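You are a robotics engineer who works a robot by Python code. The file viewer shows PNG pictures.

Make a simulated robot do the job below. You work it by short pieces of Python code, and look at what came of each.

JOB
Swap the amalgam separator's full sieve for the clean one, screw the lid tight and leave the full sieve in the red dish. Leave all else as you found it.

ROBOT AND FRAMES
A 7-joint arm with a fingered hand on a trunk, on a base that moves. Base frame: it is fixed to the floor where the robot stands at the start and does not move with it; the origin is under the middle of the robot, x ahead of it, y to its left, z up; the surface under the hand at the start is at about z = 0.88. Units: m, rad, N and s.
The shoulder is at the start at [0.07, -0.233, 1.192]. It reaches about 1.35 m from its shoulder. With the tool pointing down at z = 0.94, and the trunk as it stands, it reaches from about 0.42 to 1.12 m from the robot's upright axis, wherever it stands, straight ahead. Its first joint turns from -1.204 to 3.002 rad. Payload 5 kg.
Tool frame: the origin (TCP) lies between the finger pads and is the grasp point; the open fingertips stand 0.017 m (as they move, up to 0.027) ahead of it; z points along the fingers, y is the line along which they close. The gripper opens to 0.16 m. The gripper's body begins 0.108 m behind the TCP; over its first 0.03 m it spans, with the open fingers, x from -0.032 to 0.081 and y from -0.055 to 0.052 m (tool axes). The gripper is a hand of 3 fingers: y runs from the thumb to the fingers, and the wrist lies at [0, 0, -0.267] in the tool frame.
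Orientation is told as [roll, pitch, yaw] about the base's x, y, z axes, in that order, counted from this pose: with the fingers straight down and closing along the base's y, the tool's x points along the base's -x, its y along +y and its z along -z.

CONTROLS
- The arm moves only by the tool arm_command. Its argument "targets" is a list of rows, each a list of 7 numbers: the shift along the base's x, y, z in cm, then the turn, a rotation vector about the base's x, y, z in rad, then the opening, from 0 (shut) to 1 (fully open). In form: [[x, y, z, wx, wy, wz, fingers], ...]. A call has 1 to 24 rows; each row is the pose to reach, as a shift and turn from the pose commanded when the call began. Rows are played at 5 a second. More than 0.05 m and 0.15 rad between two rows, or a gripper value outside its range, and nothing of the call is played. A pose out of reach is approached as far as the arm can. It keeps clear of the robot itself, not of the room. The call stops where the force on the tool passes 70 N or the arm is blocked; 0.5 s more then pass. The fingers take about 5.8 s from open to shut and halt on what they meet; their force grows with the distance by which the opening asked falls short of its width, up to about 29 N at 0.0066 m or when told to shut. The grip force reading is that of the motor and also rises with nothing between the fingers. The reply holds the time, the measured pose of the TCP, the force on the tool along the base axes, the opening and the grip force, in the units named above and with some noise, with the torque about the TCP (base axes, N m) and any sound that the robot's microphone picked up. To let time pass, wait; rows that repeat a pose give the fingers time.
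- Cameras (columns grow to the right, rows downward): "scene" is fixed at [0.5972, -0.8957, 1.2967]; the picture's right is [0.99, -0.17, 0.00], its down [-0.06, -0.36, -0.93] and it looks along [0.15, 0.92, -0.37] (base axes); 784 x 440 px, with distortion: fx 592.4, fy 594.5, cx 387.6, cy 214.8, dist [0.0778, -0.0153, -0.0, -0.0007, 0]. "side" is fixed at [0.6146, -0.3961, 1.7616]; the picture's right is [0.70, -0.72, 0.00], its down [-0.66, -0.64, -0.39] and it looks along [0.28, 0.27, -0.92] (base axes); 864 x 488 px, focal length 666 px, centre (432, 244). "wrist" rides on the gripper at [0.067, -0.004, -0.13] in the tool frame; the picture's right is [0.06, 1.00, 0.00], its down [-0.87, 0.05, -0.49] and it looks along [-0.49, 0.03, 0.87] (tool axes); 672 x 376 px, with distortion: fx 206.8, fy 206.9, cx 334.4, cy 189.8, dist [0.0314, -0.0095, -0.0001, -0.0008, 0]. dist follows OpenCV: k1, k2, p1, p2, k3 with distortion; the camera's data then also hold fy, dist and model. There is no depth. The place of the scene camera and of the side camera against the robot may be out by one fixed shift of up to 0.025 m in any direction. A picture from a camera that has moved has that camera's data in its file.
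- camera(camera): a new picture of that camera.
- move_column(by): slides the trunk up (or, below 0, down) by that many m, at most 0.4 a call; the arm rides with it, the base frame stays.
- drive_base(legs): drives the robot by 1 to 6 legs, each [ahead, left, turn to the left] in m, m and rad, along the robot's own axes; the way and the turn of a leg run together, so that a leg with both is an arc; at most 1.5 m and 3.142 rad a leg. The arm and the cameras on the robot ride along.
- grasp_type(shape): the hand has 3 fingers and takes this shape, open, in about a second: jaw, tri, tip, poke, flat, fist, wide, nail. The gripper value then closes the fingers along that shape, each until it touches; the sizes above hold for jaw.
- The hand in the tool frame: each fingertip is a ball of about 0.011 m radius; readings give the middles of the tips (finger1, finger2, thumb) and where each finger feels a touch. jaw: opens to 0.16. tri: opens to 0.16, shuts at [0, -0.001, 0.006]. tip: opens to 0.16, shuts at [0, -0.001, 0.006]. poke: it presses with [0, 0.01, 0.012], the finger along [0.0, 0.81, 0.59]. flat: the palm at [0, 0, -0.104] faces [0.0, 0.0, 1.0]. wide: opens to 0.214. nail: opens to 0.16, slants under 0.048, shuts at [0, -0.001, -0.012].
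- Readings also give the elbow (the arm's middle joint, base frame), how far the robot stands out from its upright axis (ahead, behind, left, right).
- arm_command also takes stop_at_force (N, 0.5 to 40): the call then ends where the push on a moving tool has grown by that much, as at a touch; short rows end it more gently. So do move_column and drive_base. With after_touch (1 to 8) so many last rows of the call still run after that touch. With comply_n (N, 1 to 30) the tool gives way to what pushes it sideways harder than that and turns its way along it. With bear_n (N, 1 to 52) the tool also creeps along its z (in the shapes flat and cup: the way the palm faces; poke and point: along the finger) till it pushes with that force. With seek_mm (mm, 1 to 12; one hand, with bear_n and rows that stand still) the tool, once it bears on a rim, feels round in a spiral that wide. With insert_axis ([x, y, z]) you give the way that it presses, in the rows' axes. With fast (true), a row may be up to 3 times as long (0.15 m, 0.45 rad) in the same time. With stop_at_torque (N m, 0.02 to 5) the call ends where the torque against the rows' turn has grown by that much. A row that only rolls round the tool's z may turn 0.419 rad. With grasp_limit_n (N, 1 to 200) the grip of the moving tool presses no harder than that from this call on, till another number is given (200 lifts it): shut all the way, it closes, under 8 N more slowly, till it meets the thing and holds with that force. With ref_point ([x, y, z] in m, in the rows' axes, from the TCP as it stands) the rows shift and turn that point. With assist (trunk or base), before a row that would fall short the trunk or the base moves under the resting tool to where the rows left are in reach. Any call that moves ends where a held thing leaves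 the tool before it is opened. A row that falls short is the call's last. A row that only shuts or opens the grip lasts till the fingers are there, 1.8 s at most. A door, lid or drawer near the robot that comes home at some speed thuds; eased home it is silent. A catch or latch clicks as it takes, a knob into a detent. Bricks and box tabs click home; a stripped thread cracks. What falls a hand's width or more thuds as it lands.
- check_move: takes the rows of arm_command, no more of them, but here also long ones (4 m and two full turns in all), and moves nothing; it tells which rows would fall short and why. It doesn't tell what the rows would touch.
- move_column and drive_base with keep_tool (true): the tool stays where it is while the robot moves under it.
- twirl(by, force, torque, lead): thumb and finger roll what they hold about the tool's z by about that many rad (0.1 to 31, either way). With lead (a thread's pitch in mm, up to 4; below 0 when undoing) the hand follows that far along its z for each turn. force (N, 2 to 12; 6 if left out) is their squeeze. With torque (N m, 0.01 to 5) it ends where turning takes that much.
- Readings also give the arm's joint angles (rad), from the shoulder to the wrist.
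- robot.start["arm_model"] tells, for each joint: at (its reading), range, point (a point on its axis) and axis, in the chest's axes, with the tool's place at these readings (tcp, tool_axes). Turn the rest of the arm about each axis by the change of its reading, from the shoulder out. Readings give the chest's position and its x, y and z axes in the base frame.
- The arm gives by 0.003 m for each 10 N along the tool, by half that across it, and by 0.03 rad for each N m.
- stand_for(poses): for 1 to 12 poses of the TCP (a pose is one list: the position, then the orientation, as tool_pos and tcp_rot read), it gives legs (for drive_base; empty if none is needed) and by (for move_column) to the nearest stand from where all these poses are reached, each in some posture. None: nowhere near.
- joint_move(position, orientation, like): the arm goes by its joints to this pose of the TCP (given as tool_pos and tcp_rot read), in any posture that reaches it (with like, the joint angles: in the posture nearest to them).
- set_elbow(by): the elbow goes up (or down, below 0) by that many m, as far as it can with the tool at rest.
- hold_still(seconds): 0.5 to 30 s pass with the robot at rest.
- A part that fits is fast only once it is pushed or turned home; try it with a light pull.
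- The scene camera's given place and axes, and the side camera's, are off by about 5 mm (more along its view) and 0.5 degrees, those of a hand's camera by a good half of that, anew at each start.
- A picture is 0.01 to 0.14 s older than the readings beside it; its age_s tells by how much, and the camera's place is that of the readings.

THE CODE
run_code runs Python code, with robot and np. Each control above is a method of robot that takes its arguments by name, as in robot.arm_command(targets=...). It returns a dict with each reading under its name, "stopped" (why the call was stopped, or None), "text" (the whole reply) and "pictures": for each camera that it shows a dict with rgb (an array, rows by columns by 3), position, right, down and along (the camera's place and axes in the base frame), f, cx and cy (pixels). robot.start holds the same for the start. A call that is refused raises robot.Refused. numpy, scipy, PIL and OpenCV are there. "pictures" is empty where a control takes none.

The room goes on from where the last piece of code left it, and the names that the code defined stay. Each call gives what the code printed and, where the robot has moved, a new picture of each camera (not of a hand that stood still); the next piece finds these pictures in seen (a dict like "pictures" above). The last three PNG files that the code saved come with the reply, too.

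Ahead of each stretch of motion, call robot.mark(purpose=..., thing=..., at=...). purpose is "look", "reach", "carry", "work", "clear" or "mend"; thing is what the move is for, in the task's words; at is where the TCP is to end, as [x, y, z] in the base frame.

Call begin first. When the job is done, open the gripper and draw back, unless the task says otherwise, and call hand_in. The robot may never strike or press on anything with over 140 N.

Request:
begin()

```text
The code runs in /workdir/runs/start0.
t: 0.0
tool_pos: [0.6684, -0.1886, 1.0795]
tcp_rot: [0.001, 0.001, -0.001]
contact_force: [-0.7, -0.1, -0.1]
ft_torque: [0.02, -0.05, 0.0]
gripper_width: 0.16
grip_force: 0.0
shape: jaw
fingertips: [[0.0143, 0.091, 0.0079], [-0.0152, 0.09, 0.0069], [-0.0003, -0.0919, 0.0044]]
joint angles: [2.213, 0.677, -1.887, 2.005, -1.461, 0.485, 1.276]
elbow: [0.4436, -0.5545, 1.4559]
trunk travel left (down, up): [-0.582, 0.358]
robot x, y, heading: [-0.0047, -0.001, -0.0]
stands out: [0.728, 0.28, 0.28, 0.653]
chest position: [0.0054, -0.0047, 1.1914]
chest axes: [[1.0, 0.0, -0.0041], [0.0, 1.0, 0.0038], [0.0041, -0.0038, 1.0]]
at 0 s; pictures: scene, wrist, side
```

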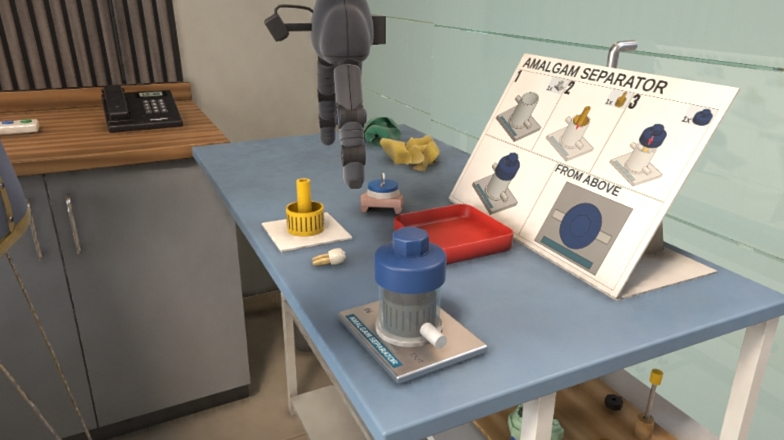

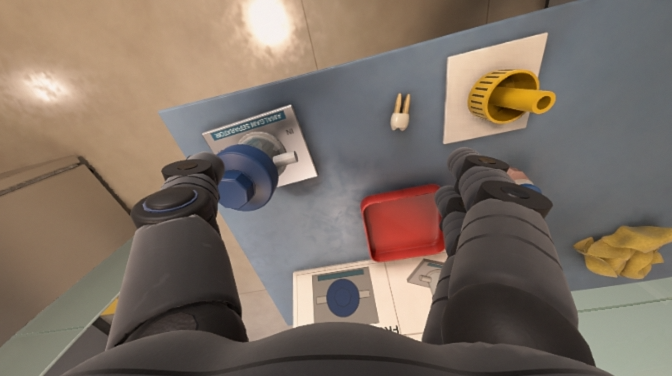

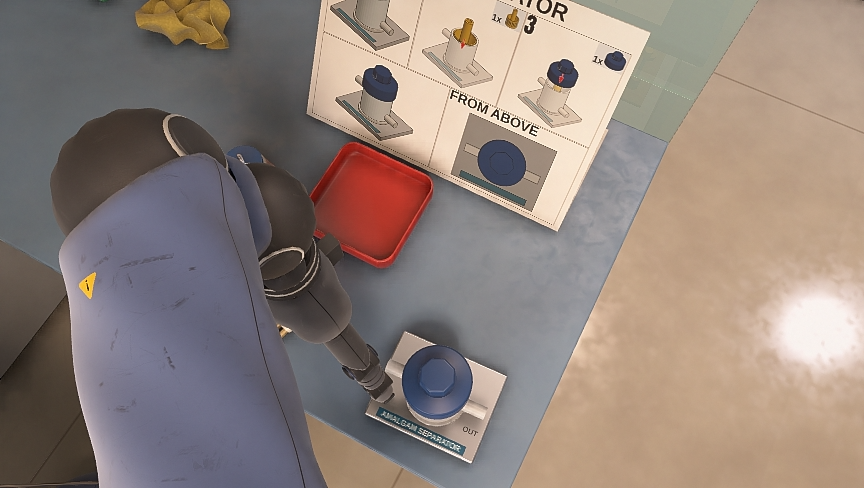

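```python
from PIL import Image
import cv2, json
S=robot.start
print(S.keys())
for k,v in S['pictures'].items():
    print(k,{a:(b if a!='rgb' else b.shape) for a,b in v.items()})
print(S['arm_model'])
def crop(p,box,name,s=4):
    im=Image.fromarray(p['rgb'] if isinstance(p,dict) else p).crop(box)
    im=im.resize((im.width*s,im.height*s),Image.LANCZOS); im.save(name)
P=S['pictures']
crop(P['scene'],(440,40,750,310),'a.png',4)
crop(P['scene'],(320,210,500,390),'b.png',6)
crop(P['side'],(350,320,520,470),'c.png',6)
```

```text
dict_keys(['stopped', 'text', 't', 'tool_pos', 'tcp_rot', 'contact_force', 'ft_torque', 'gripper_width', 'grip_force', 'shape', 'fingertips', 'joint angles', 'elbow', 'trunk travel left (down, up)', 'robot x, y, heading', 'stands out', 'chest position', 'chest axes', 'pictures', 'arm_model'])
scene {'position': array([ 0.5972, -0.8957,  1.2967]), 'right': array([ 0.986 , -0.1666,  0.    ]), 'down': array([-0.0614, -0.3633, -0.9296]), 'along': array([ 0.1549,  0.9166, -0.3685]), 'f': 592.4, 'cx': 387.6, 'cy': 214.8, 'fy': 594.5, 'dist': array([ 0.0778, -0.0153, -0.    , -0.0007,  0.    ]), 'model': 'radial', 'age_s': 0.043, 'rgb': (440, 784, 3)}
wrist {'position': array([ 0.6018, -0.1921,  1.2108]), 'right': array([-0.0623,  0.9981,  0.0025]), 'down': array([0.8693, 0.0529, 0.4914]), 'along': array([ 0.4903,  0.0328, -0.871 ]), 'f': 206.8, 'cx': 334.4, 'cy': 189.8, 'fy': 206.9, 'dist': array([ 0.0314, -0.0095, -0.0001, -0.0008,  0.    ]), 'model': 'radial', 'age_s': 0.04, 'rgb': (376, 672, 3)}
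side {'position': array([ 0.6146, -0.3961,  1.7616]), 'right': array([ 0.6962, -0.7179,  0.    ]), 'down': array([-0.6621, -0.6421, -0.3864]), 'along': array([ 0.2774,  0.269 , -0.9223]), 'f': 666.3, 'cx': 432.0, 'cy': 244.0, 'age_s': 0.05, 'rgb': (488, 864, 3)}
{'at': [2.21395, 0.67789, -1.88705, 2.00591, -1.46119, 0.48468, 1.27496], 'range': [[-1.15192, 2.96706], [-0.40143, 2.56563], [-2.56563, 2.56563], [0.03491, 2.51327], [-1.46608, 1.46608], [-2.00713, 2.00713], [-3.00197, 3.00197]], 'point': [[0.0651, -0.1407, 0.0014], [0.0651, -0.2287, 0.0017], [0.1698, -0.334, 0.0812], [0.439, -0.552, 0.2709], [0.6147, -0.1648, 0.2461], [0.6573, -0.1782, 0.1631], [0.6577, -0.1786, 0.1081]], 'axis': [[0.0, -1.0, 0.0038], [0.603, -0.0031, -0.7978], [0.6214, -0.6254, 0.472], [-0.4175, 0.2455, 0.8749], [0.843, -0.2548, 0.4738], [0.2916, 0.9565, -0.0044], [0.0072, -0.0068, -1.0]], 'slides': [False, False, False, False, False, False, False], 'tcp': [0.6593, -0.18, -0.1036], 'tool_axes': [[-1.0, 0.0001, -0.0072], [0.0001, 1.0, -0.0068], [0.0072, -0.0068, -1.0]]}
at 0 s; pictures: a.png, b.png, c.png
```

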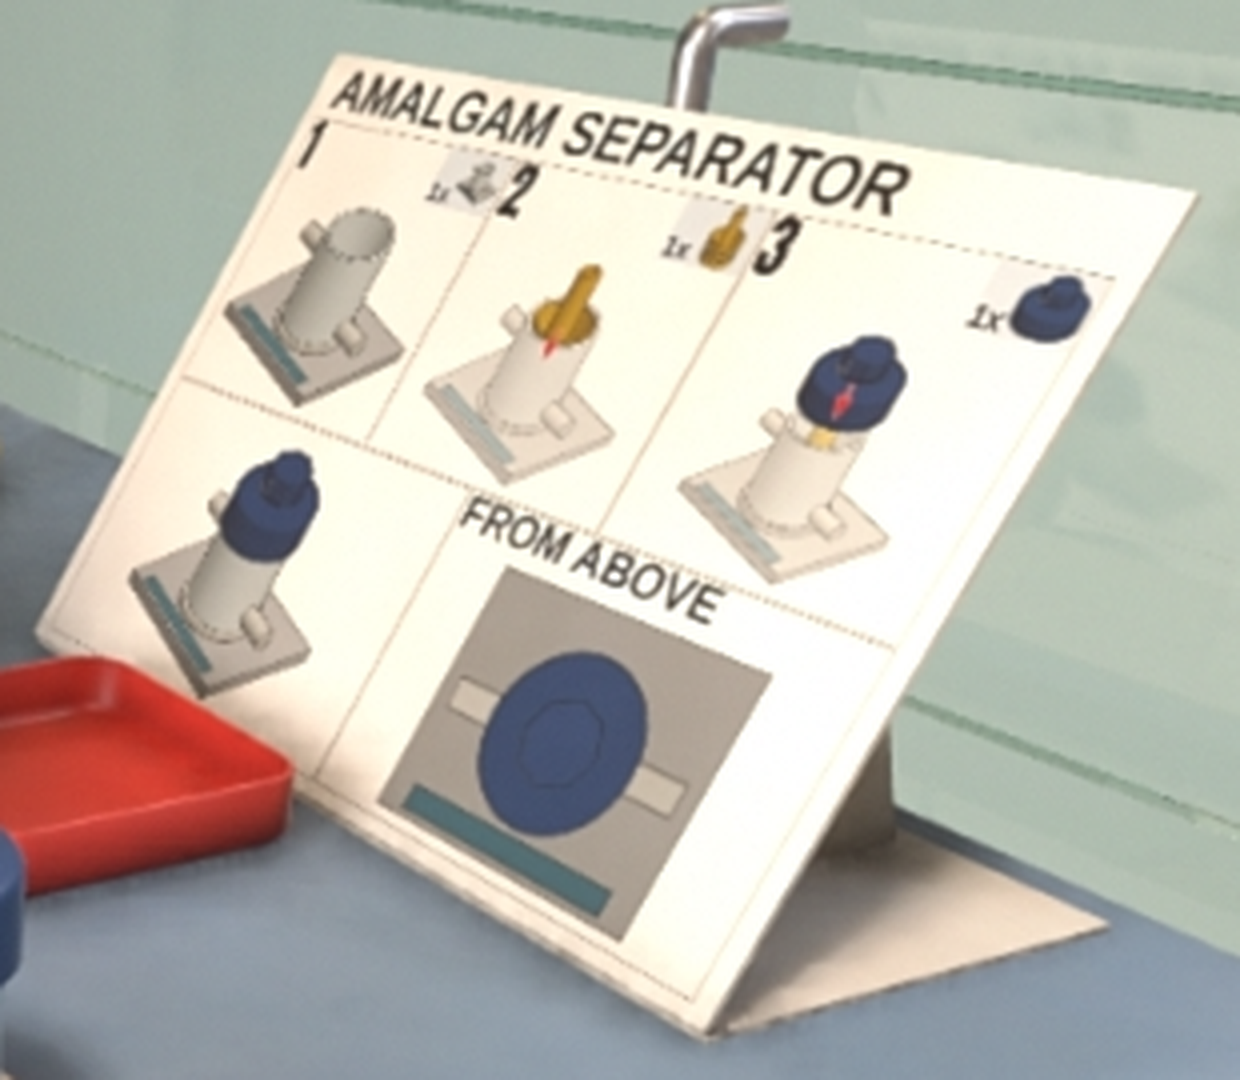

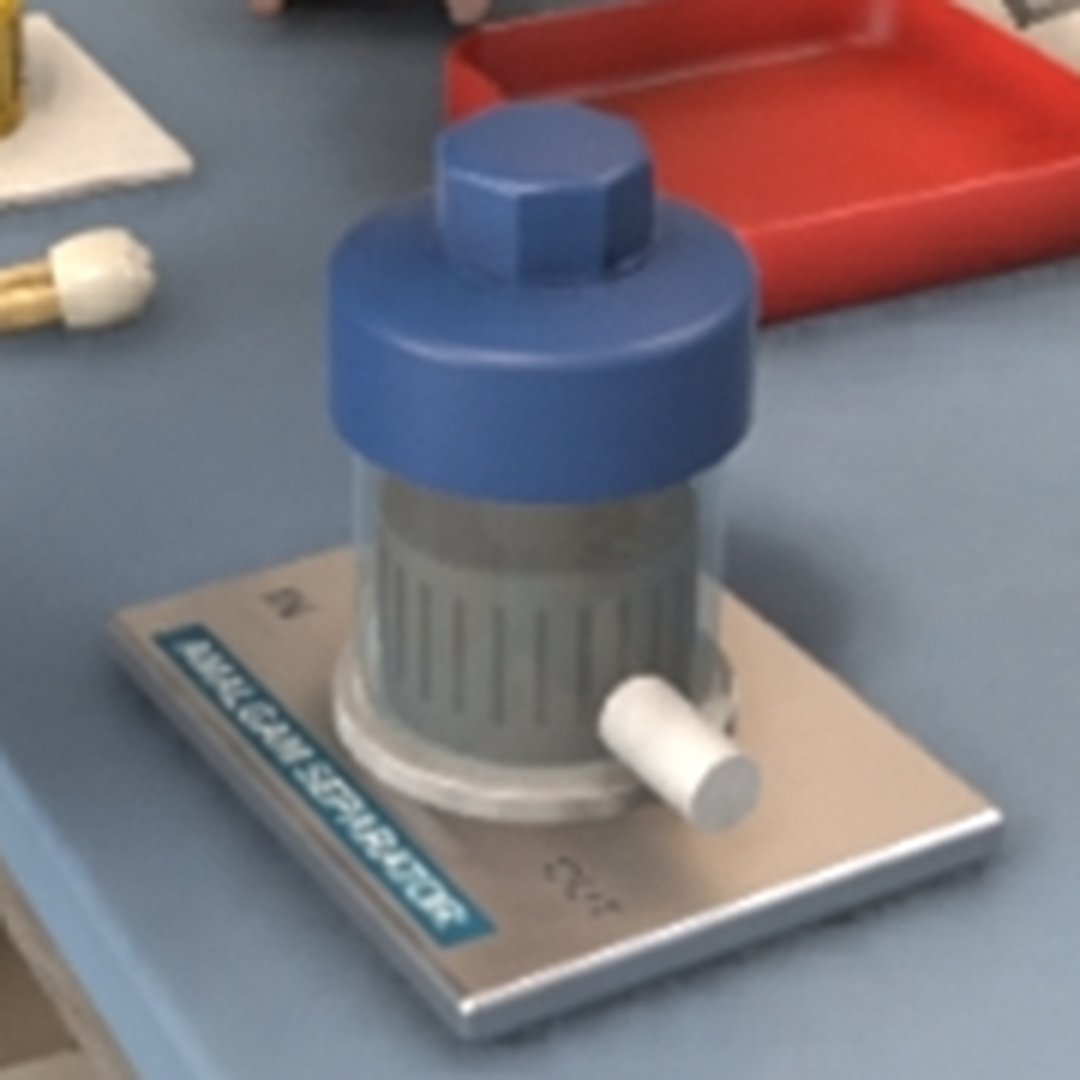

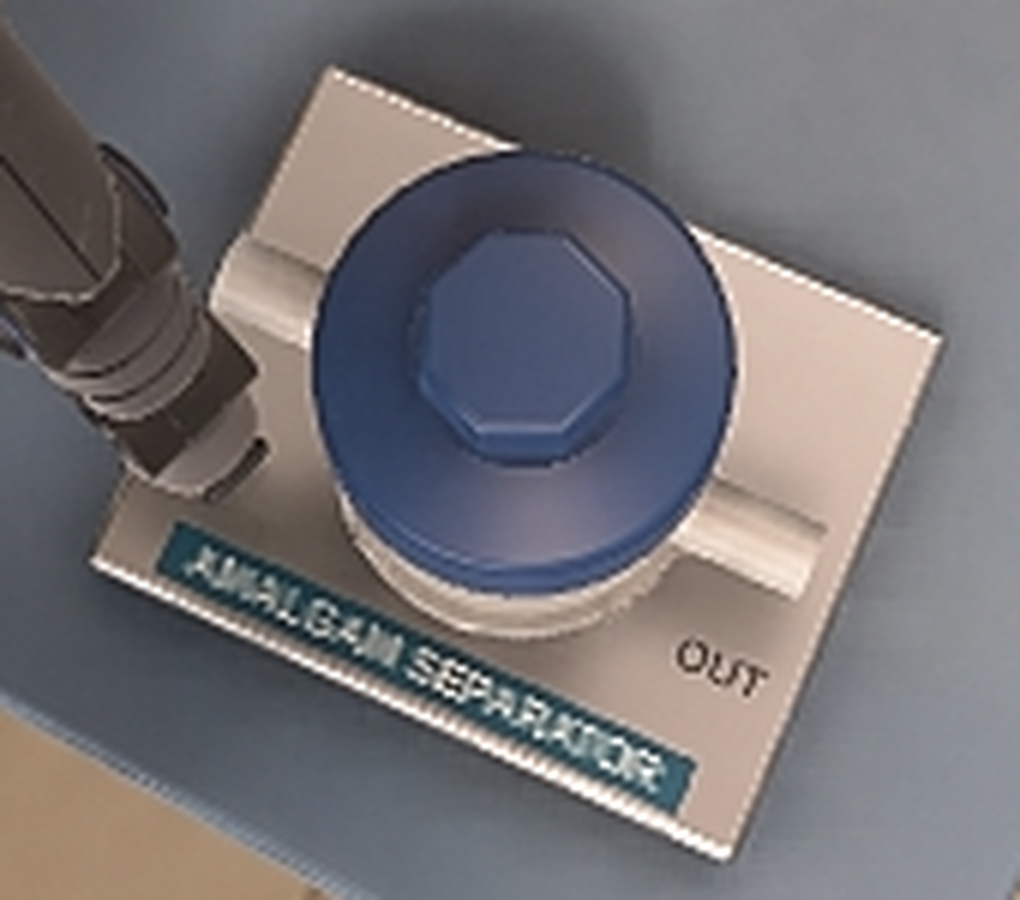

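```python
crop(P['scene'],(250,160,380,280),'a.png',8)
crop(P['wrist'],(190,90,330,220),'b.png',8)
crop(P['wrist'],(430,20,570,150),'c.png',8)
```

```text
at 0 s; pictures: a.png, b.png, c.png
```

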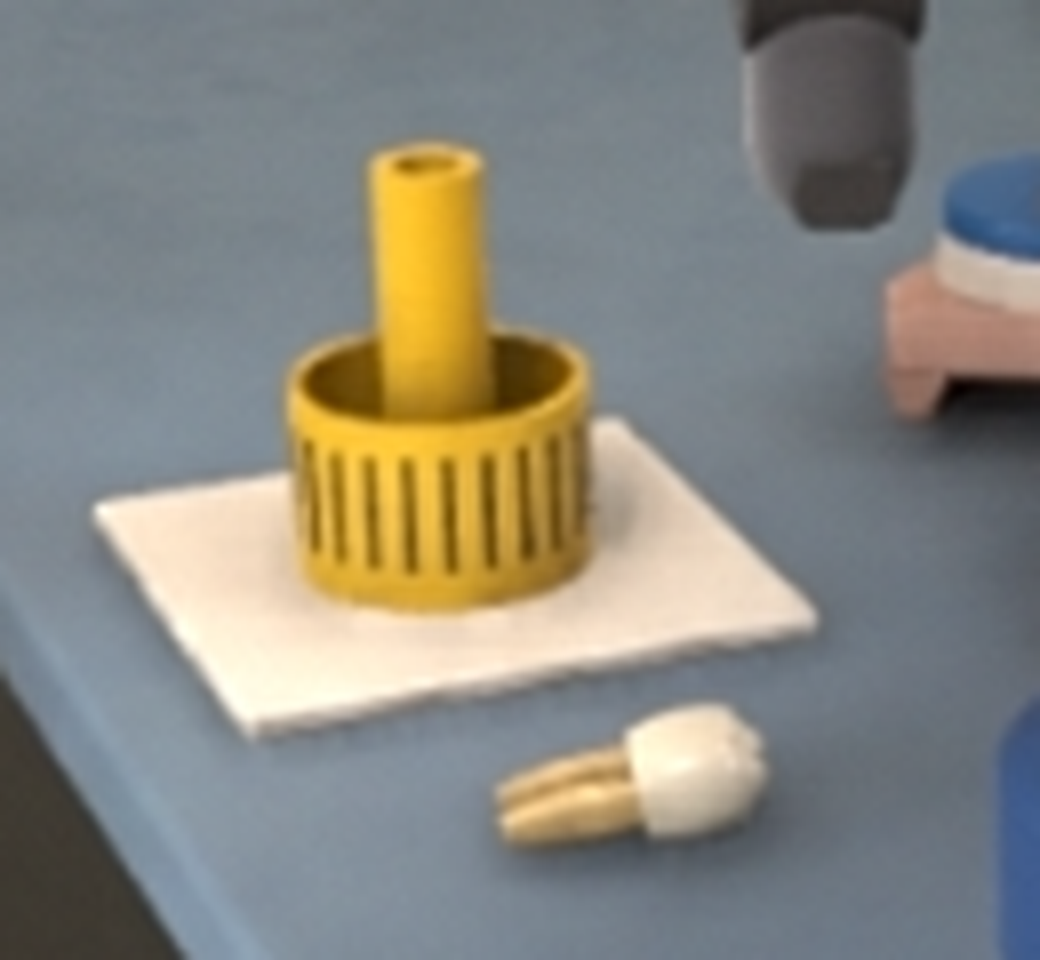

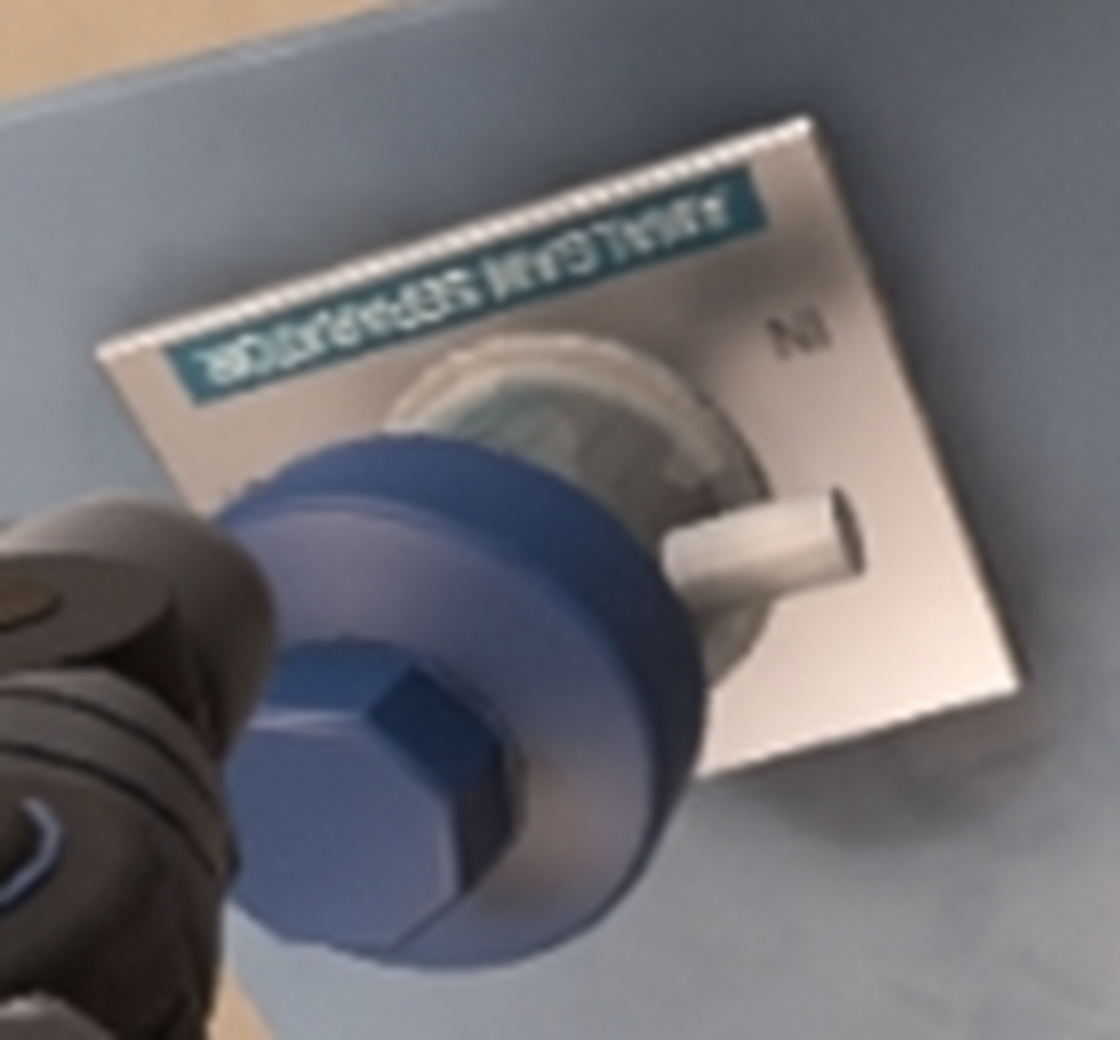

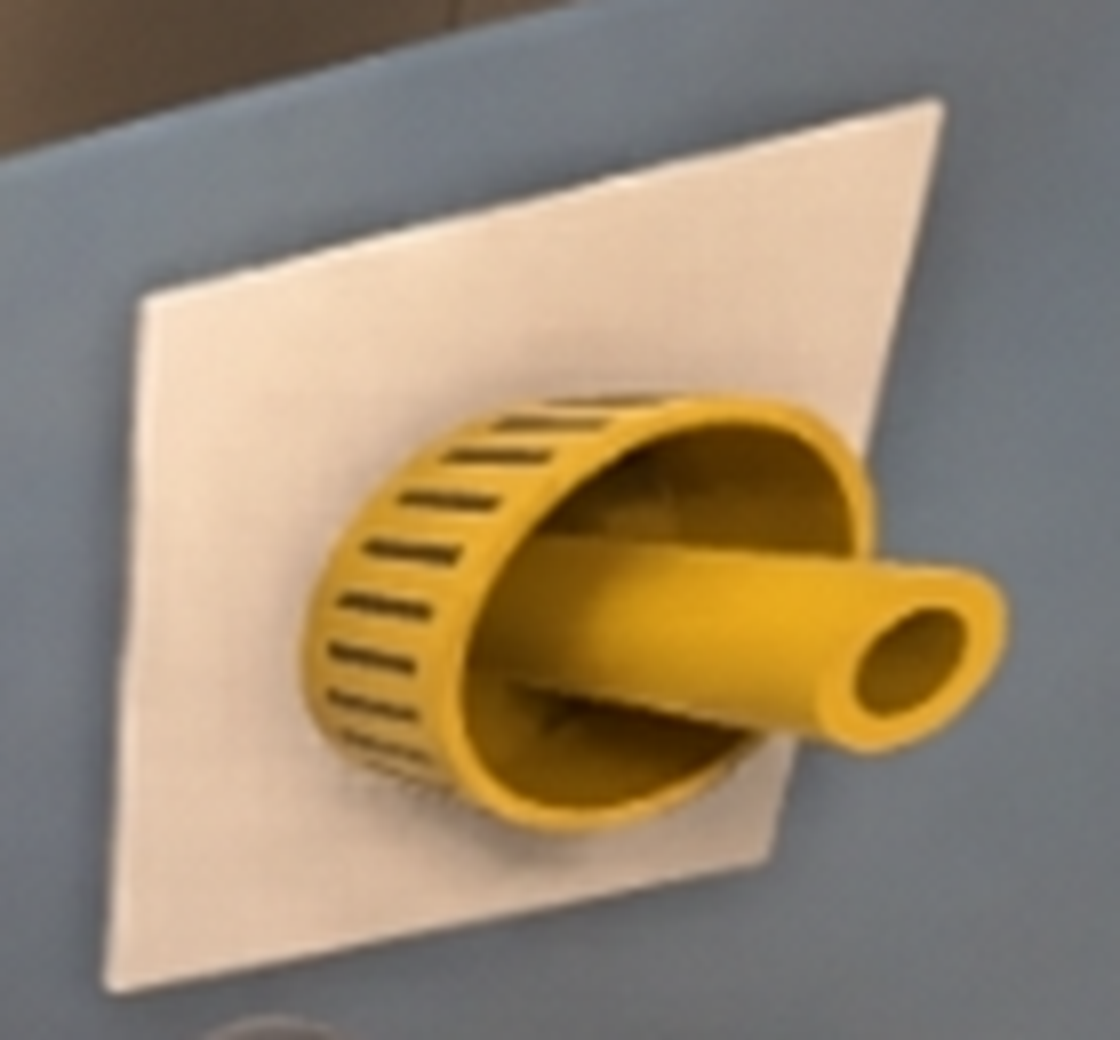

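```python
from scipy.spatial.transform import Rotation as Rot
from scipy.optimize import least_squares
np.set_printoptions(precision=4,suppress=True,linewidth=150)
def Kd(c):
    K=np.array([[c['f'],0,c['cx']],[0,c.get('fy',c['f']),c['cy']],[0,0,1.]])
    return K,np.array(c.get('dist',np.zeros(5)),float)
def Rc(c): 
    R=np.array([c['right'],c['down'],c['along']],float)
    u,s,vt=np.linalg.svd(R); return u@vt
def ray(c,uv):
    K,d=Kd(c)
    n=cv2.undistortPointsIter(np.array([[uv]],float),K,d,None,None,(3,100,1e-9))[0,0]
    v=Rc(c).T@np.array([n[0],n[1],1]); return np.array(c['position'],float),v/np.linalg.norm(v)
def proj(c,X):
    K,d=Kd(c); X=np.atleast_2d(np.array(X,float))
    Y=(X-c['position'])@Rc(c).T
    return cv2.projectPoints(Y,np.zeros(3),np.zeros(3),K,d)[0][:,0]
def onz(c,uv,z):
    o,v=ray(c,uv); return o+v*(z-o[2])/v[2]
def tri(obs):
    A=np.zeros((3,3));b=np.zeros(3)
    for c,uv in obs:
        o,v=ray(c,uv);M=np.eye(3)-np.outer(v,v);A+=M;b+=M@o
    X=np.linalg.solve(A,b)
    return X,[np.round(proj(c,X)[0]-uv,1) for c,uv in obs]
pts={'A':dict(scene=(338,313.7),side=(365.3,413.7),wrist=(291,105)),
'B':dict(scene=(397.5,379.2),side=(471.3,463),wrist=(202.1,134)),
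'C':dict(scene=(486.7,345.8),side=(507,376.3)),
'D':dict(side=(405,331.3),wrist=(317.5,176)),
'knob':dict(scene=(410.8,234.2),side=(438,375.2)),
'stem':dict(scene=(303.4,180.4),wrist=(544,102.5)),
'n1':dict(scene=(261.9,224.1),wrist=(547.8,32.8)),
'n2':dict(scene=(281.6,251.3),wrist=(447.8,57.5)),
'n3':dict(scene=(352.1,237.8),wrist=(443.5,144)),
'n4':dict(scene=(327.5,212.5),wrist=(526,127.5))}
for k,o in pts.items():
    print(k,*tri([(P[c],np.array(uv)-.5) for c,uv in o.items()]))
R0=np.diag([-1,1,-1.])
def Rtool(r): return Rot.from_euler('xyz',r['tcp_rot']).as_matrix()@R0
def tips(r): return np.array(r['tool_pos'])+np.array(r['fingertips'])@Rtool(r).T
T=tips(S);print(T)
for c in P: print(c,proj(P[c],T))
def overlay(c,X,box,name,s=6,col=(0,255,0)):
    im=Image.fromarray(c['rgb']).crop(box); im=np.array(im.resize((im.width*s,im.height*s),Image.LANCZOS))
    for u,v in proj(c,X):
        cv2.circle(im,(int(round((u+.5-box[0])*s)),int(round((v+.5-box[1])*s))),2,col,-1)
    Image.fromarray(im).save(name)
def ballring(c,X,r,n=24):
    out=[]
    for x in np.atleast_2d(X):
        v=x-c['position'];v/=np.linalg.norm(v);a=np.cross(v,[0.1,0.2,1]);a/=np.linalg.norm(a);b=np.cross(v,a)
        out+= [x+r*(np.cos(t)*a+np.sin(t)*b) for t in np.linspace(0,2*np.pi,n,endpoint=False)]+[x]
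    return np.array(out)
overlay(P['scene'],ballring(P['scene'],T,.011),(290,90,400,200),'a.png',8)
overlay(P['side'],ballring(P['side'],T,.011),(320,320,430,430),'b.png',8)
overlay(P['wrist'],ballring(P['wrist'],T,.011),(120,110,560,260),'c.png',3)
```

```text
A [ 0.6446 -0.2476  0.9084] [array([ 1.2, -0.2]), array([-1.2,  1.9]), array([0.5, 1. ])]
B [ 0.6949 -0.3815  0.9021] [array([0.6, 0.7]), array([-1.9,  0.8]), array([-0.3,  1.3])]
C [ 0.8059 -0.3431  0.9068] [array([ 0.6, -0.1]), array([-0.4,  0.3])]
D [ 0.7561 -0.2082  0.8967] [array([0.2, 3.2]), array([1.7, 1.8])]
knob [ 0.7257 -0.2956  1.031 ] [array([ 1. , -0.1]), array([-0.8,  0.6])]
stem [0.6143 0.0004 1.0041] [array([ 0.3, -0. ]), array([ 0.3, -0.6])]
n1 [0.5458 0.0477 0.9151] [array([2.2, 0.3]), array([ 2.4, -4.1])]
n2 [ 0.5762 -0.0557  0.9107] [array([1.5, 0. ]), array([ 0.7, -2.2])]
n3 [ 0.6841 -0.0267  0.9121] [array([-0.8,  0.3]), array([-0.2,  1. ])]
n4 [0.6528 0.0728 0.9196] [array([-0.4,  0.1]), array([-0.2,  0.6])]
[[ 0.6542 -0.0976  1.0717]
 [ 0.6837 -0.0986  1.0727]
 [ 0.6686 -0.2805  1.075 ]]
scene [[332.247  153.8129]
 [353.4858 152.3963]
 [358.6318 195.0399]]
wrist [[460.6826 164.9852]
 [446.3058 200.3271]
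 [203.3118 170.9416]]
side [[260.9834 288.5912]
 [281.9143 270.7098]
 [387.4738 396.3396]]
at 0 s; pictures: a.png, b.png, c.png
```

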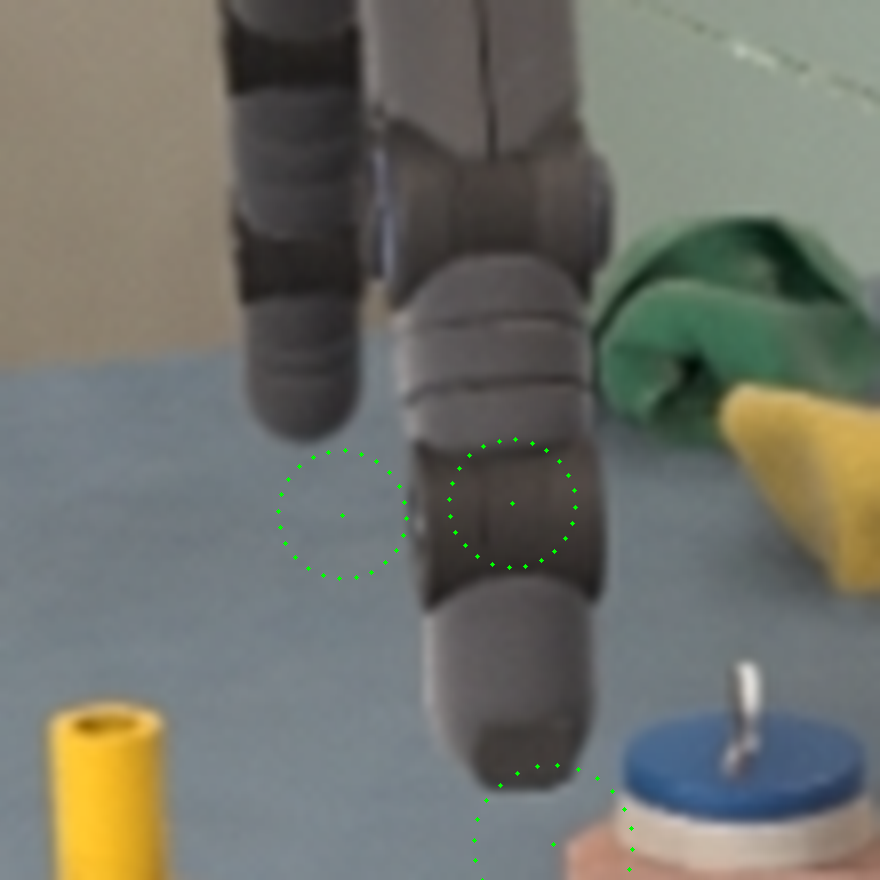

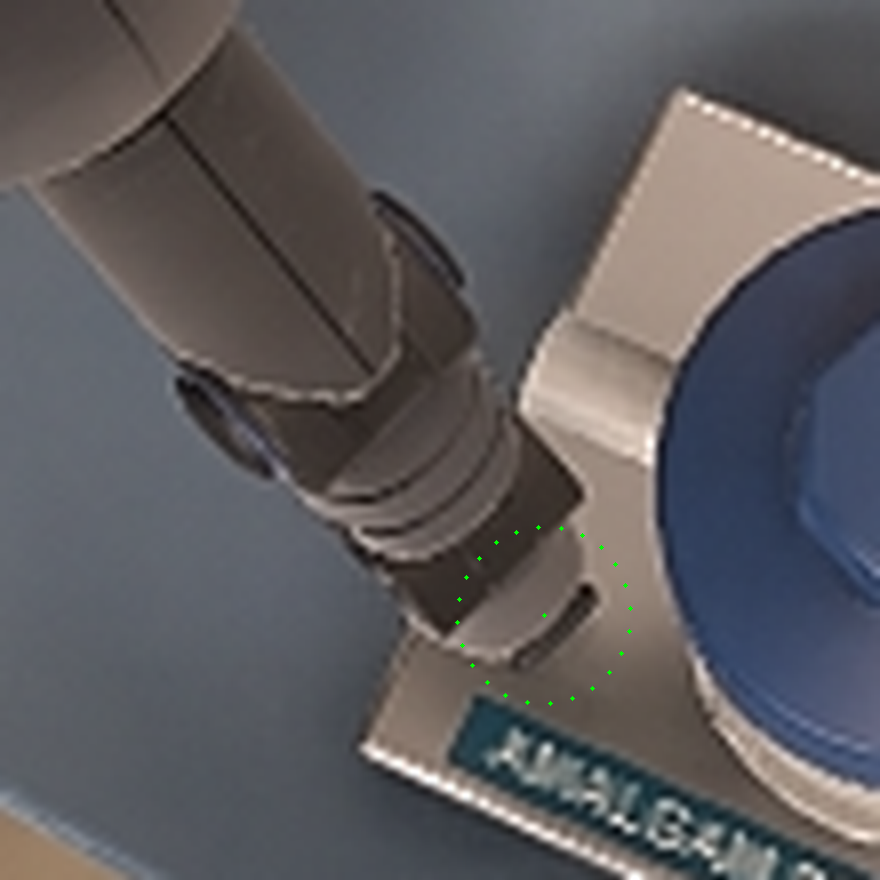

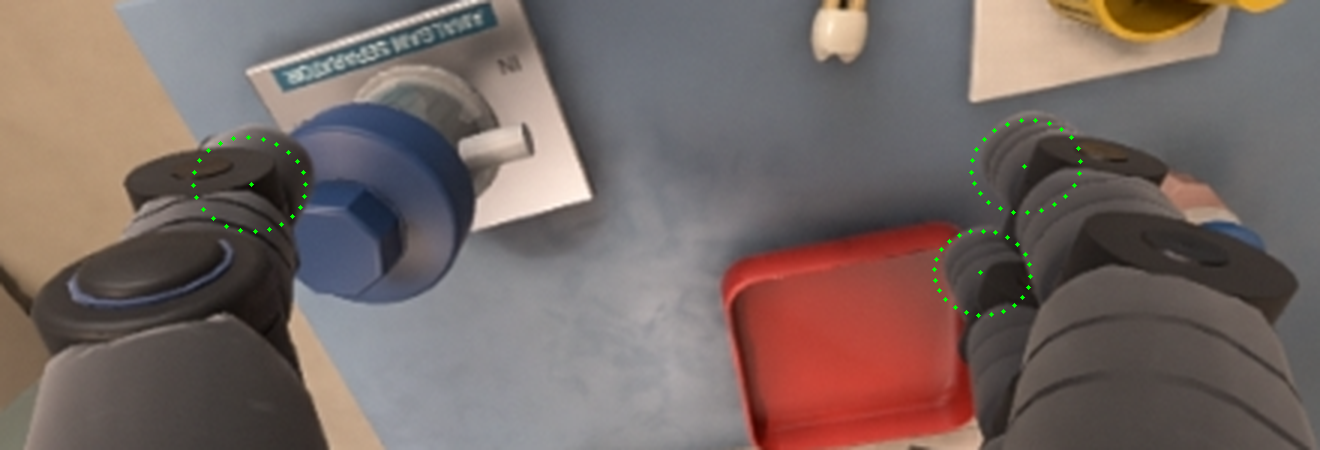

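```python
crop(P['scene'],(380,170,660,310),'a.png',5)
crop(P['side'],(290,90,590,280),'b.png',5)
crop(P['wrist'],(280,170,460,335),'c.png',7)
```

```text
at 0 s; pictures: a.png, b.png, c.png
```

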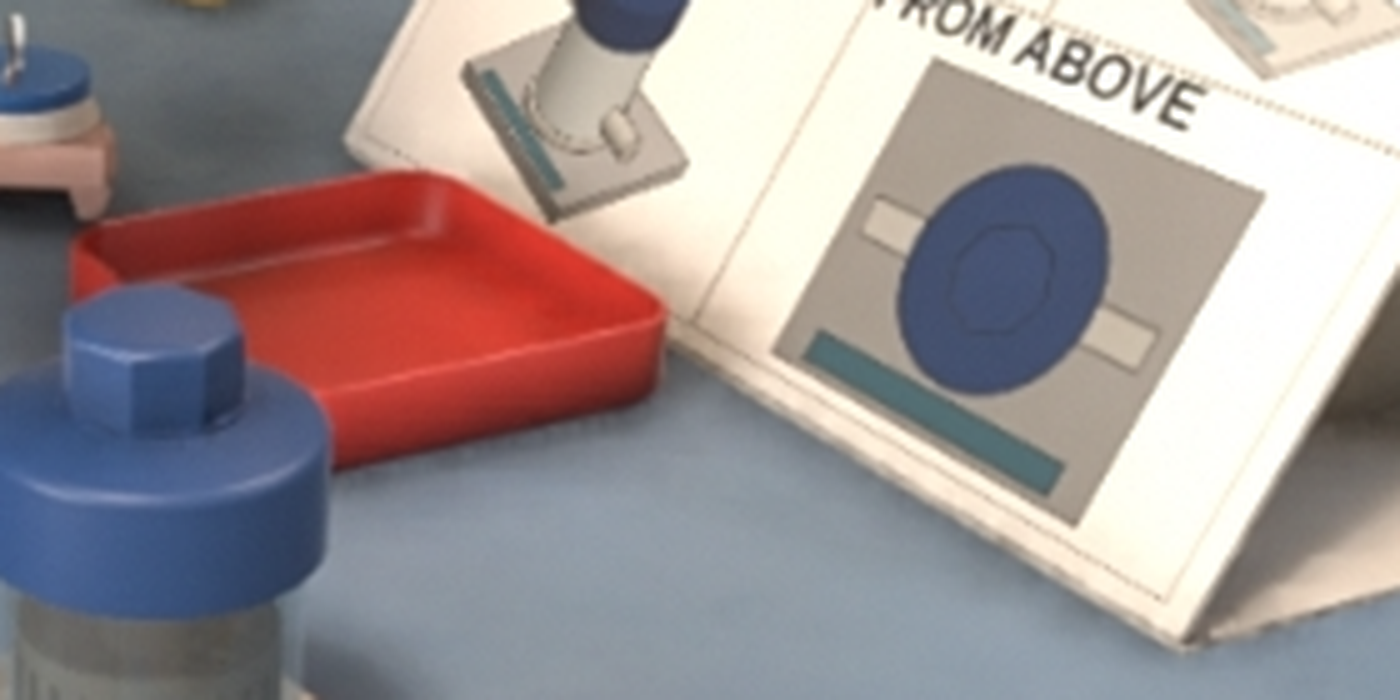

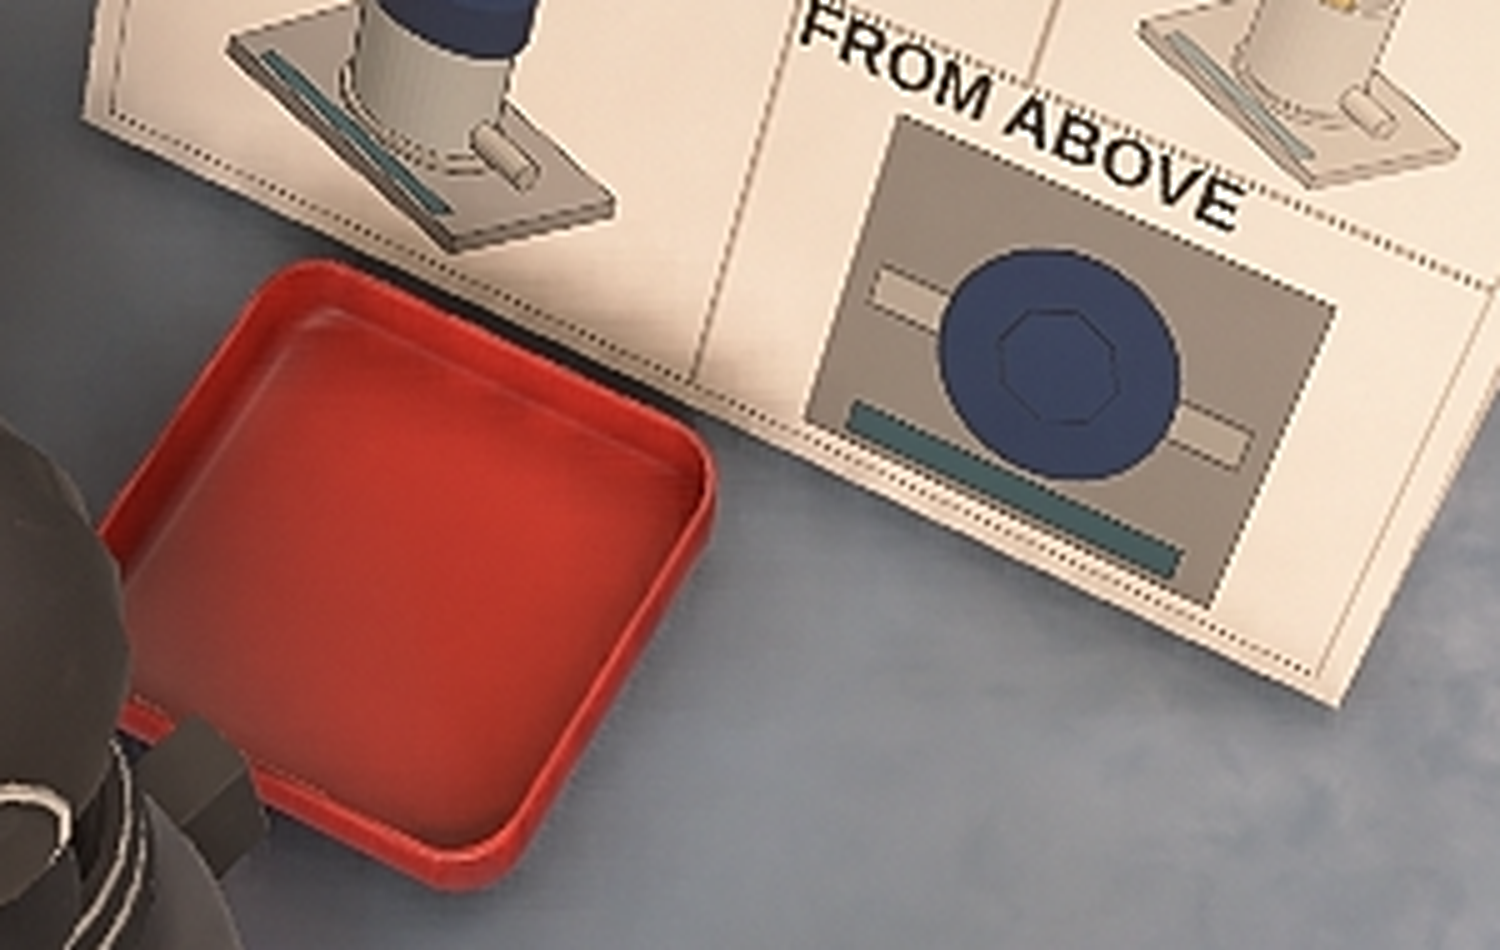

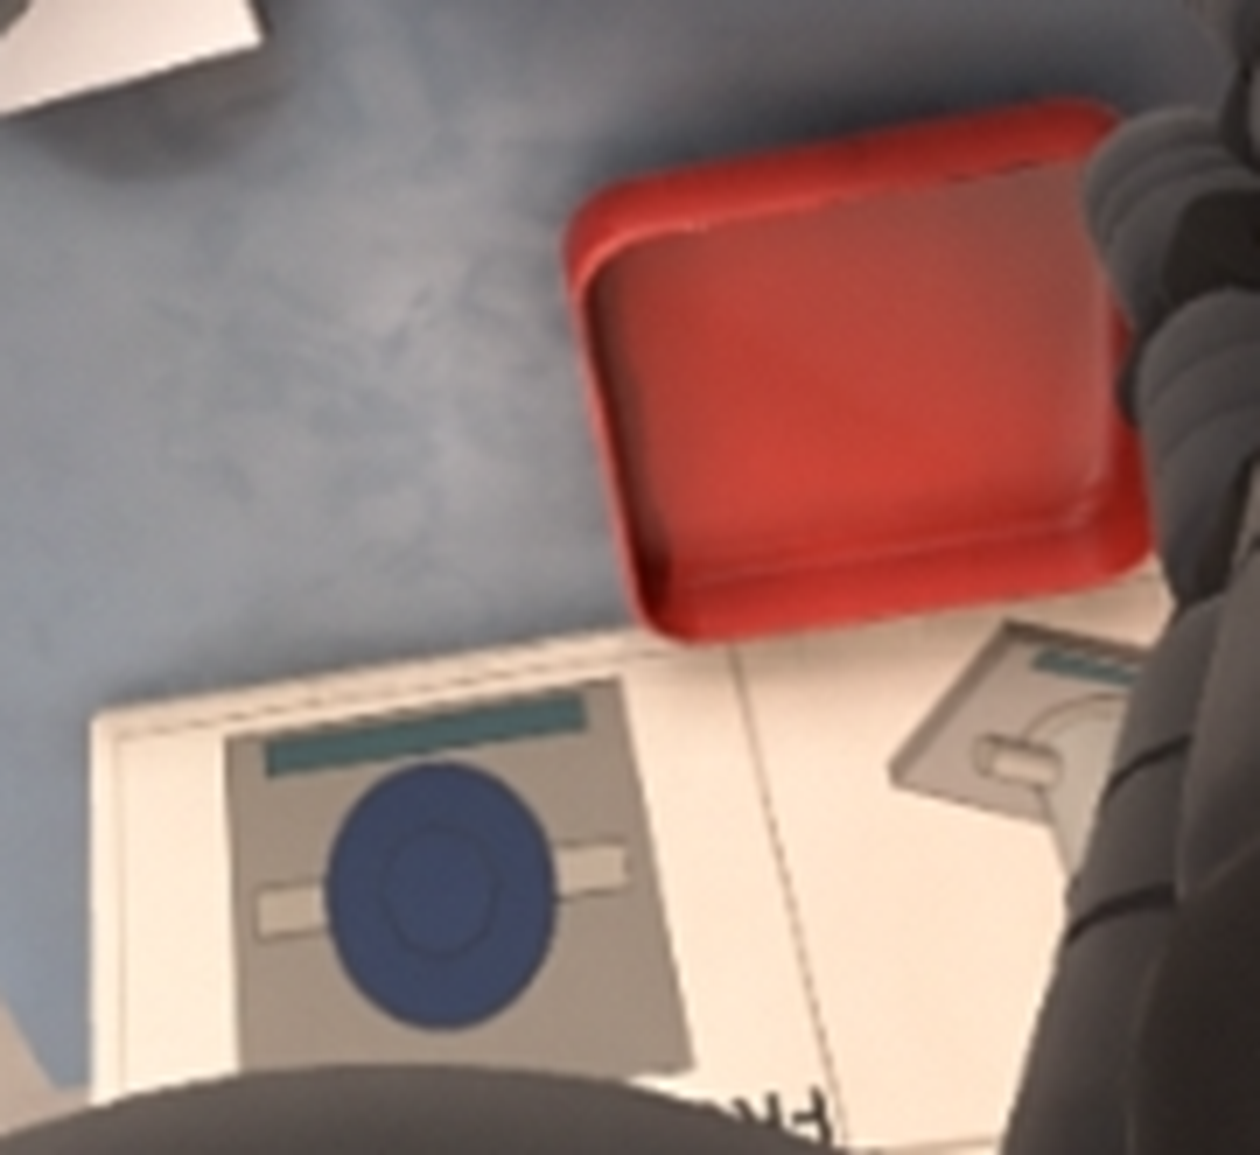

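```python
def cs(p): return (p[0]/5+380,p[1]/5+170)
def cd(p): return (p[0]/5+290,p[1]/5+90)
def cw(p): return (p[0]/7+280,p[1]/7+170)
pts.update({
'g1':dict(scene=cs((772,352)),side=cd((804,416)),wrist=cw((621,679))),
'g2':dict(scene=cs((1077,527)),side=cd((1211,607)),wrist=cw((224,739))),
'g3':dict(scene=cs((1268,192)),side=cd((1337,308))),
'g4':dict(scene=cs((934,57)),side=cd((899,114)),wrist=cw((695,1069))),
'gc':dict(scene=cs((1003,280)),side=cd((1059,366)),wrist=cw((441,893))),
's1':dict(scene=cs((1183,645)),side=cd((1336,707)),wrist=cw((93,717))),
's2':dict(scene=cs((345,138)),side=cd((82,118))),
's3':dict(scene=(440+1199/4,40+193/4),side=(650.5,32.5)),
's4':dict(scene=cs((688,163)),side=cd((613,208)),wrist=cw((893,776))),
})
tipobs=[('scene',T[0],(327.9,138.1)),('scene',T[2],(353.5,179)),('side',T[2],(384,393.7)),('wrist',T[0],(463.3,163.3)),('wrist',T[2],(206,168.7))]
def adj(c,p):
    d=dict(c);R=Rot.from_rotvec(p[3:6]).as_matrix()
    d['position']=c['position']+p[:3]
    for k in('right','down','along'): d[k]=R@c[k]
    return d
names=list(pts);cn=['scene','side','wrist']
X0=np.array([tri([(P[c],np.array(uv)-.5) for c,uv in pts[k].items()])[0] for k in names])
def res(x,common):
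    C={c:adj(P[c],x[6*i:6*i+6]) for i,c in enumerate(cn)}
    X=x[18:].reshape(-1,3);r=[]
    for k,Xk in zip(names,X):
        for c,uv in pts[k].items(): r+=list((proj(C[c],Xk)[0]-np.array(uv)+.5)/.5)
    for c,Xk,uv in tipobs: r+=list((proj(C[c],Xk)[0]-np.array(uv)+.5)/(1.5 if c!='wrist' else 2.5))
    r+=list(x[0:3]/.015)+list(x[3:6]/.007)+list(x[6:9]/.015)+list(x[9:12]/.007)+list(x[12:15]/.002)+list(x[15:18]/.004)
    if common: r+=list((x[0:3]-x[6:9])/.006)
    z={k:v[2] for k,v in zip(names,X)}
    r+=[(z[a]-z['A'])/.0005 for a in 'BCD']+[(z[a]-z['n1'])/.0005 for a in('n2','n3','n4')]
    return np.array(r)
for common in (True,False):
    f=least_squares(res,np.r_[np.zeros(18),X0.ravel()],args=(common,))
    print(f.cost,'\n',f.x[:18].reshape(3,6))
    for k,v in zip(names,f.x[18:].reshape(-1,3)): print(k,v)
```

```text
9.350581497552227 
 [[ 0.0058  0.0027 -0.0142 -0.009   0.0017  0.0002]
 [ 0.0036 -0.     -0.0086 -0.0073  0.0037  0.0005]
 [ 0.0017 -0.0004  0.0001 -0.0001 -0.0008 -0.0007]]
A [ 0.6479 -0.2519  0.89  ]
B [ 0.6981 -0.3889  0.8897]
C [ 0.8085 -0.3488  0.8903]
D [ 0.7585 -0.2121  0.89  ]
knob [ 0.7288 -0.3     1.0132]
stem [0.6191 0.0304 0.9716]
n1 [0.5458 0.0725 0.883 ]
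n2 [ 0.5784 -0.0435  0.883 ]
n3 [ 0.6924 -0.0113  0.883 ]
n4 [0.6605 0.1055 0.883 ]
g1 [ 0.971  -0.0938  0.8947]
g2 [ 1.0067 -0.2189  0.8954]
g3 [ 1.0558 -0.2044  0.9854]
g4 [ 1.0196 -0.08    0.9843]
gc [ 1.0137 -0.1495  0.9397]
s1 [ 1.0142 -0.2629  0.883 ]
s2 [0.8958 0.1392 0.8849]
s3 [ 1.1585 -0.2196  1.1437]
s4 [ 0.9679 -0.0198  0.9294]
8.60653808718063 
 [[ 0.0059  0.0011 -0.0149 -0.0077  0.0013  0.0004]
 [ 0.0035 -0.0008 -0.0072 -0.0068  0.0036  0.0008]
 [ 0.0016 -0.0004  0.0003  0.0004 -0.0011 -0.0006]]
A [ 0.6479 -0.2518  0.8895]
B [ 0.6983 -0.3891  0.8891]
C [ 0.8089 -0.3489  0.8897]
D [ 0.7588 -0.2119  0.8895]
knob [ 0.729  -0.3001  1.0128]
stem [0.619  0.0309 0.9716]
n1 [0.5457 0.0732 0.8828]
n2 [ 0.5783 -0.0431  0.8828]
n3 [ 0.6925 -0.0108  0.8828]
n4 [0.6606 0.1063 0.8828]
g1 [ 0.9716 -0.0934  0.8945]
g2 [ 1.0075 -0.2187  0.8951]
g3 [ 1.0567 -0.2041  0.9852]
g4 [ 1.0204 -0.0795  0.9843]
gc [ 1.0145 -0.1491  0.9395]
s1 [ 1.015  -0.2628  0.8826]
s2 [0.8962 0.14   0.885 ]
s3 [ 1.1596 -0.2194  1.1439]
s4 [ 0.9685 -0.0193  0.9294]
at 0 s; pictures: none, as the robot has not moved
```

```python
f=least_squares(res,np.r_[np.zeros(18),X0.ravel()],args=(True,))
cal={c:f.x[6*i:6*i+6].copy() for i,c in enumerate(cn)}
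C={c:adj(P[c],cal[c]) for c in cn}
def circ(x,y,z,r,n=48,a0=0): 
    t=np.linspace(0,2*np.pi,n,endpoint=False)+a0; return np.c_[x+r*np.cos(t),y+r*np.sin(t),np.full(n,z)]
# octagon corners, side view
oc=[(490,232),(568,233),(628,292),(627,373),(562,432),(478,432),(422,372),(428,290)]
O=np.array([onz(C['side'],(u/6+350-.5,v/6+320-.5),1.013) for u,v in oc]);m=O.mean(0)
print(m,np.linalg.norm(O-m,axis=1),np.degrees(np.arctan2(*(O-m)[:,1::-1].T)))
sx,sy=.7286,-.3002
L=np.vstack([circ(sx,sy,1.013,.021,8,np.radians(21)),circ(sx,sy,.988,.041),circ(sx,sy,.956,.041),circ(sx,sy,.896,.037)])
overlay(C['scene'],L,(350,215,470,360),'a.png',8)
overlay(C['side'],L,(385,330,495,440),'b.png',8)
qx,qy=.6191,.0304
Q=np.vstack([circ(qx,qy,.9716,.012,24),circ(qx,qy,.925,.031),circ(qx,qy,.883,.031)])
overlay(C['scene'],Q,(270,165,345,245),'c.png',12)
for uv in [(300,250),(725,440),(465,875)]: print(onz(C['side'],np.array(cd(uv))-.5,.905))
print(tri([(C['scene'],np.array(cs((665,312)))-.5),(C['side'],np.array(cd((712,455)))-.5)]))
```

```text
[ 0.7285 -0.2996  1.013 ] [0.0197 0.0201 0.0205 0.0202 0.0196 0.0204 0.0205 0.0197] [  63.5938   20.6211  -24.8101  -68.0978 -115.9975 -161.214   155.5718  111.0905]
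[0.9037 0.0468 0.905 ]
[ 0.9456 -0.0864  0.905 ]
[ 0.8007 -0.1284  0.905 ]
(array([ 0.9375, -0.0881,  0.9082]), [array([ 0.6, -0.1]), array([-0.5,  0.3])])
at 0 s; pictures: a.png, b.png, c.png
```

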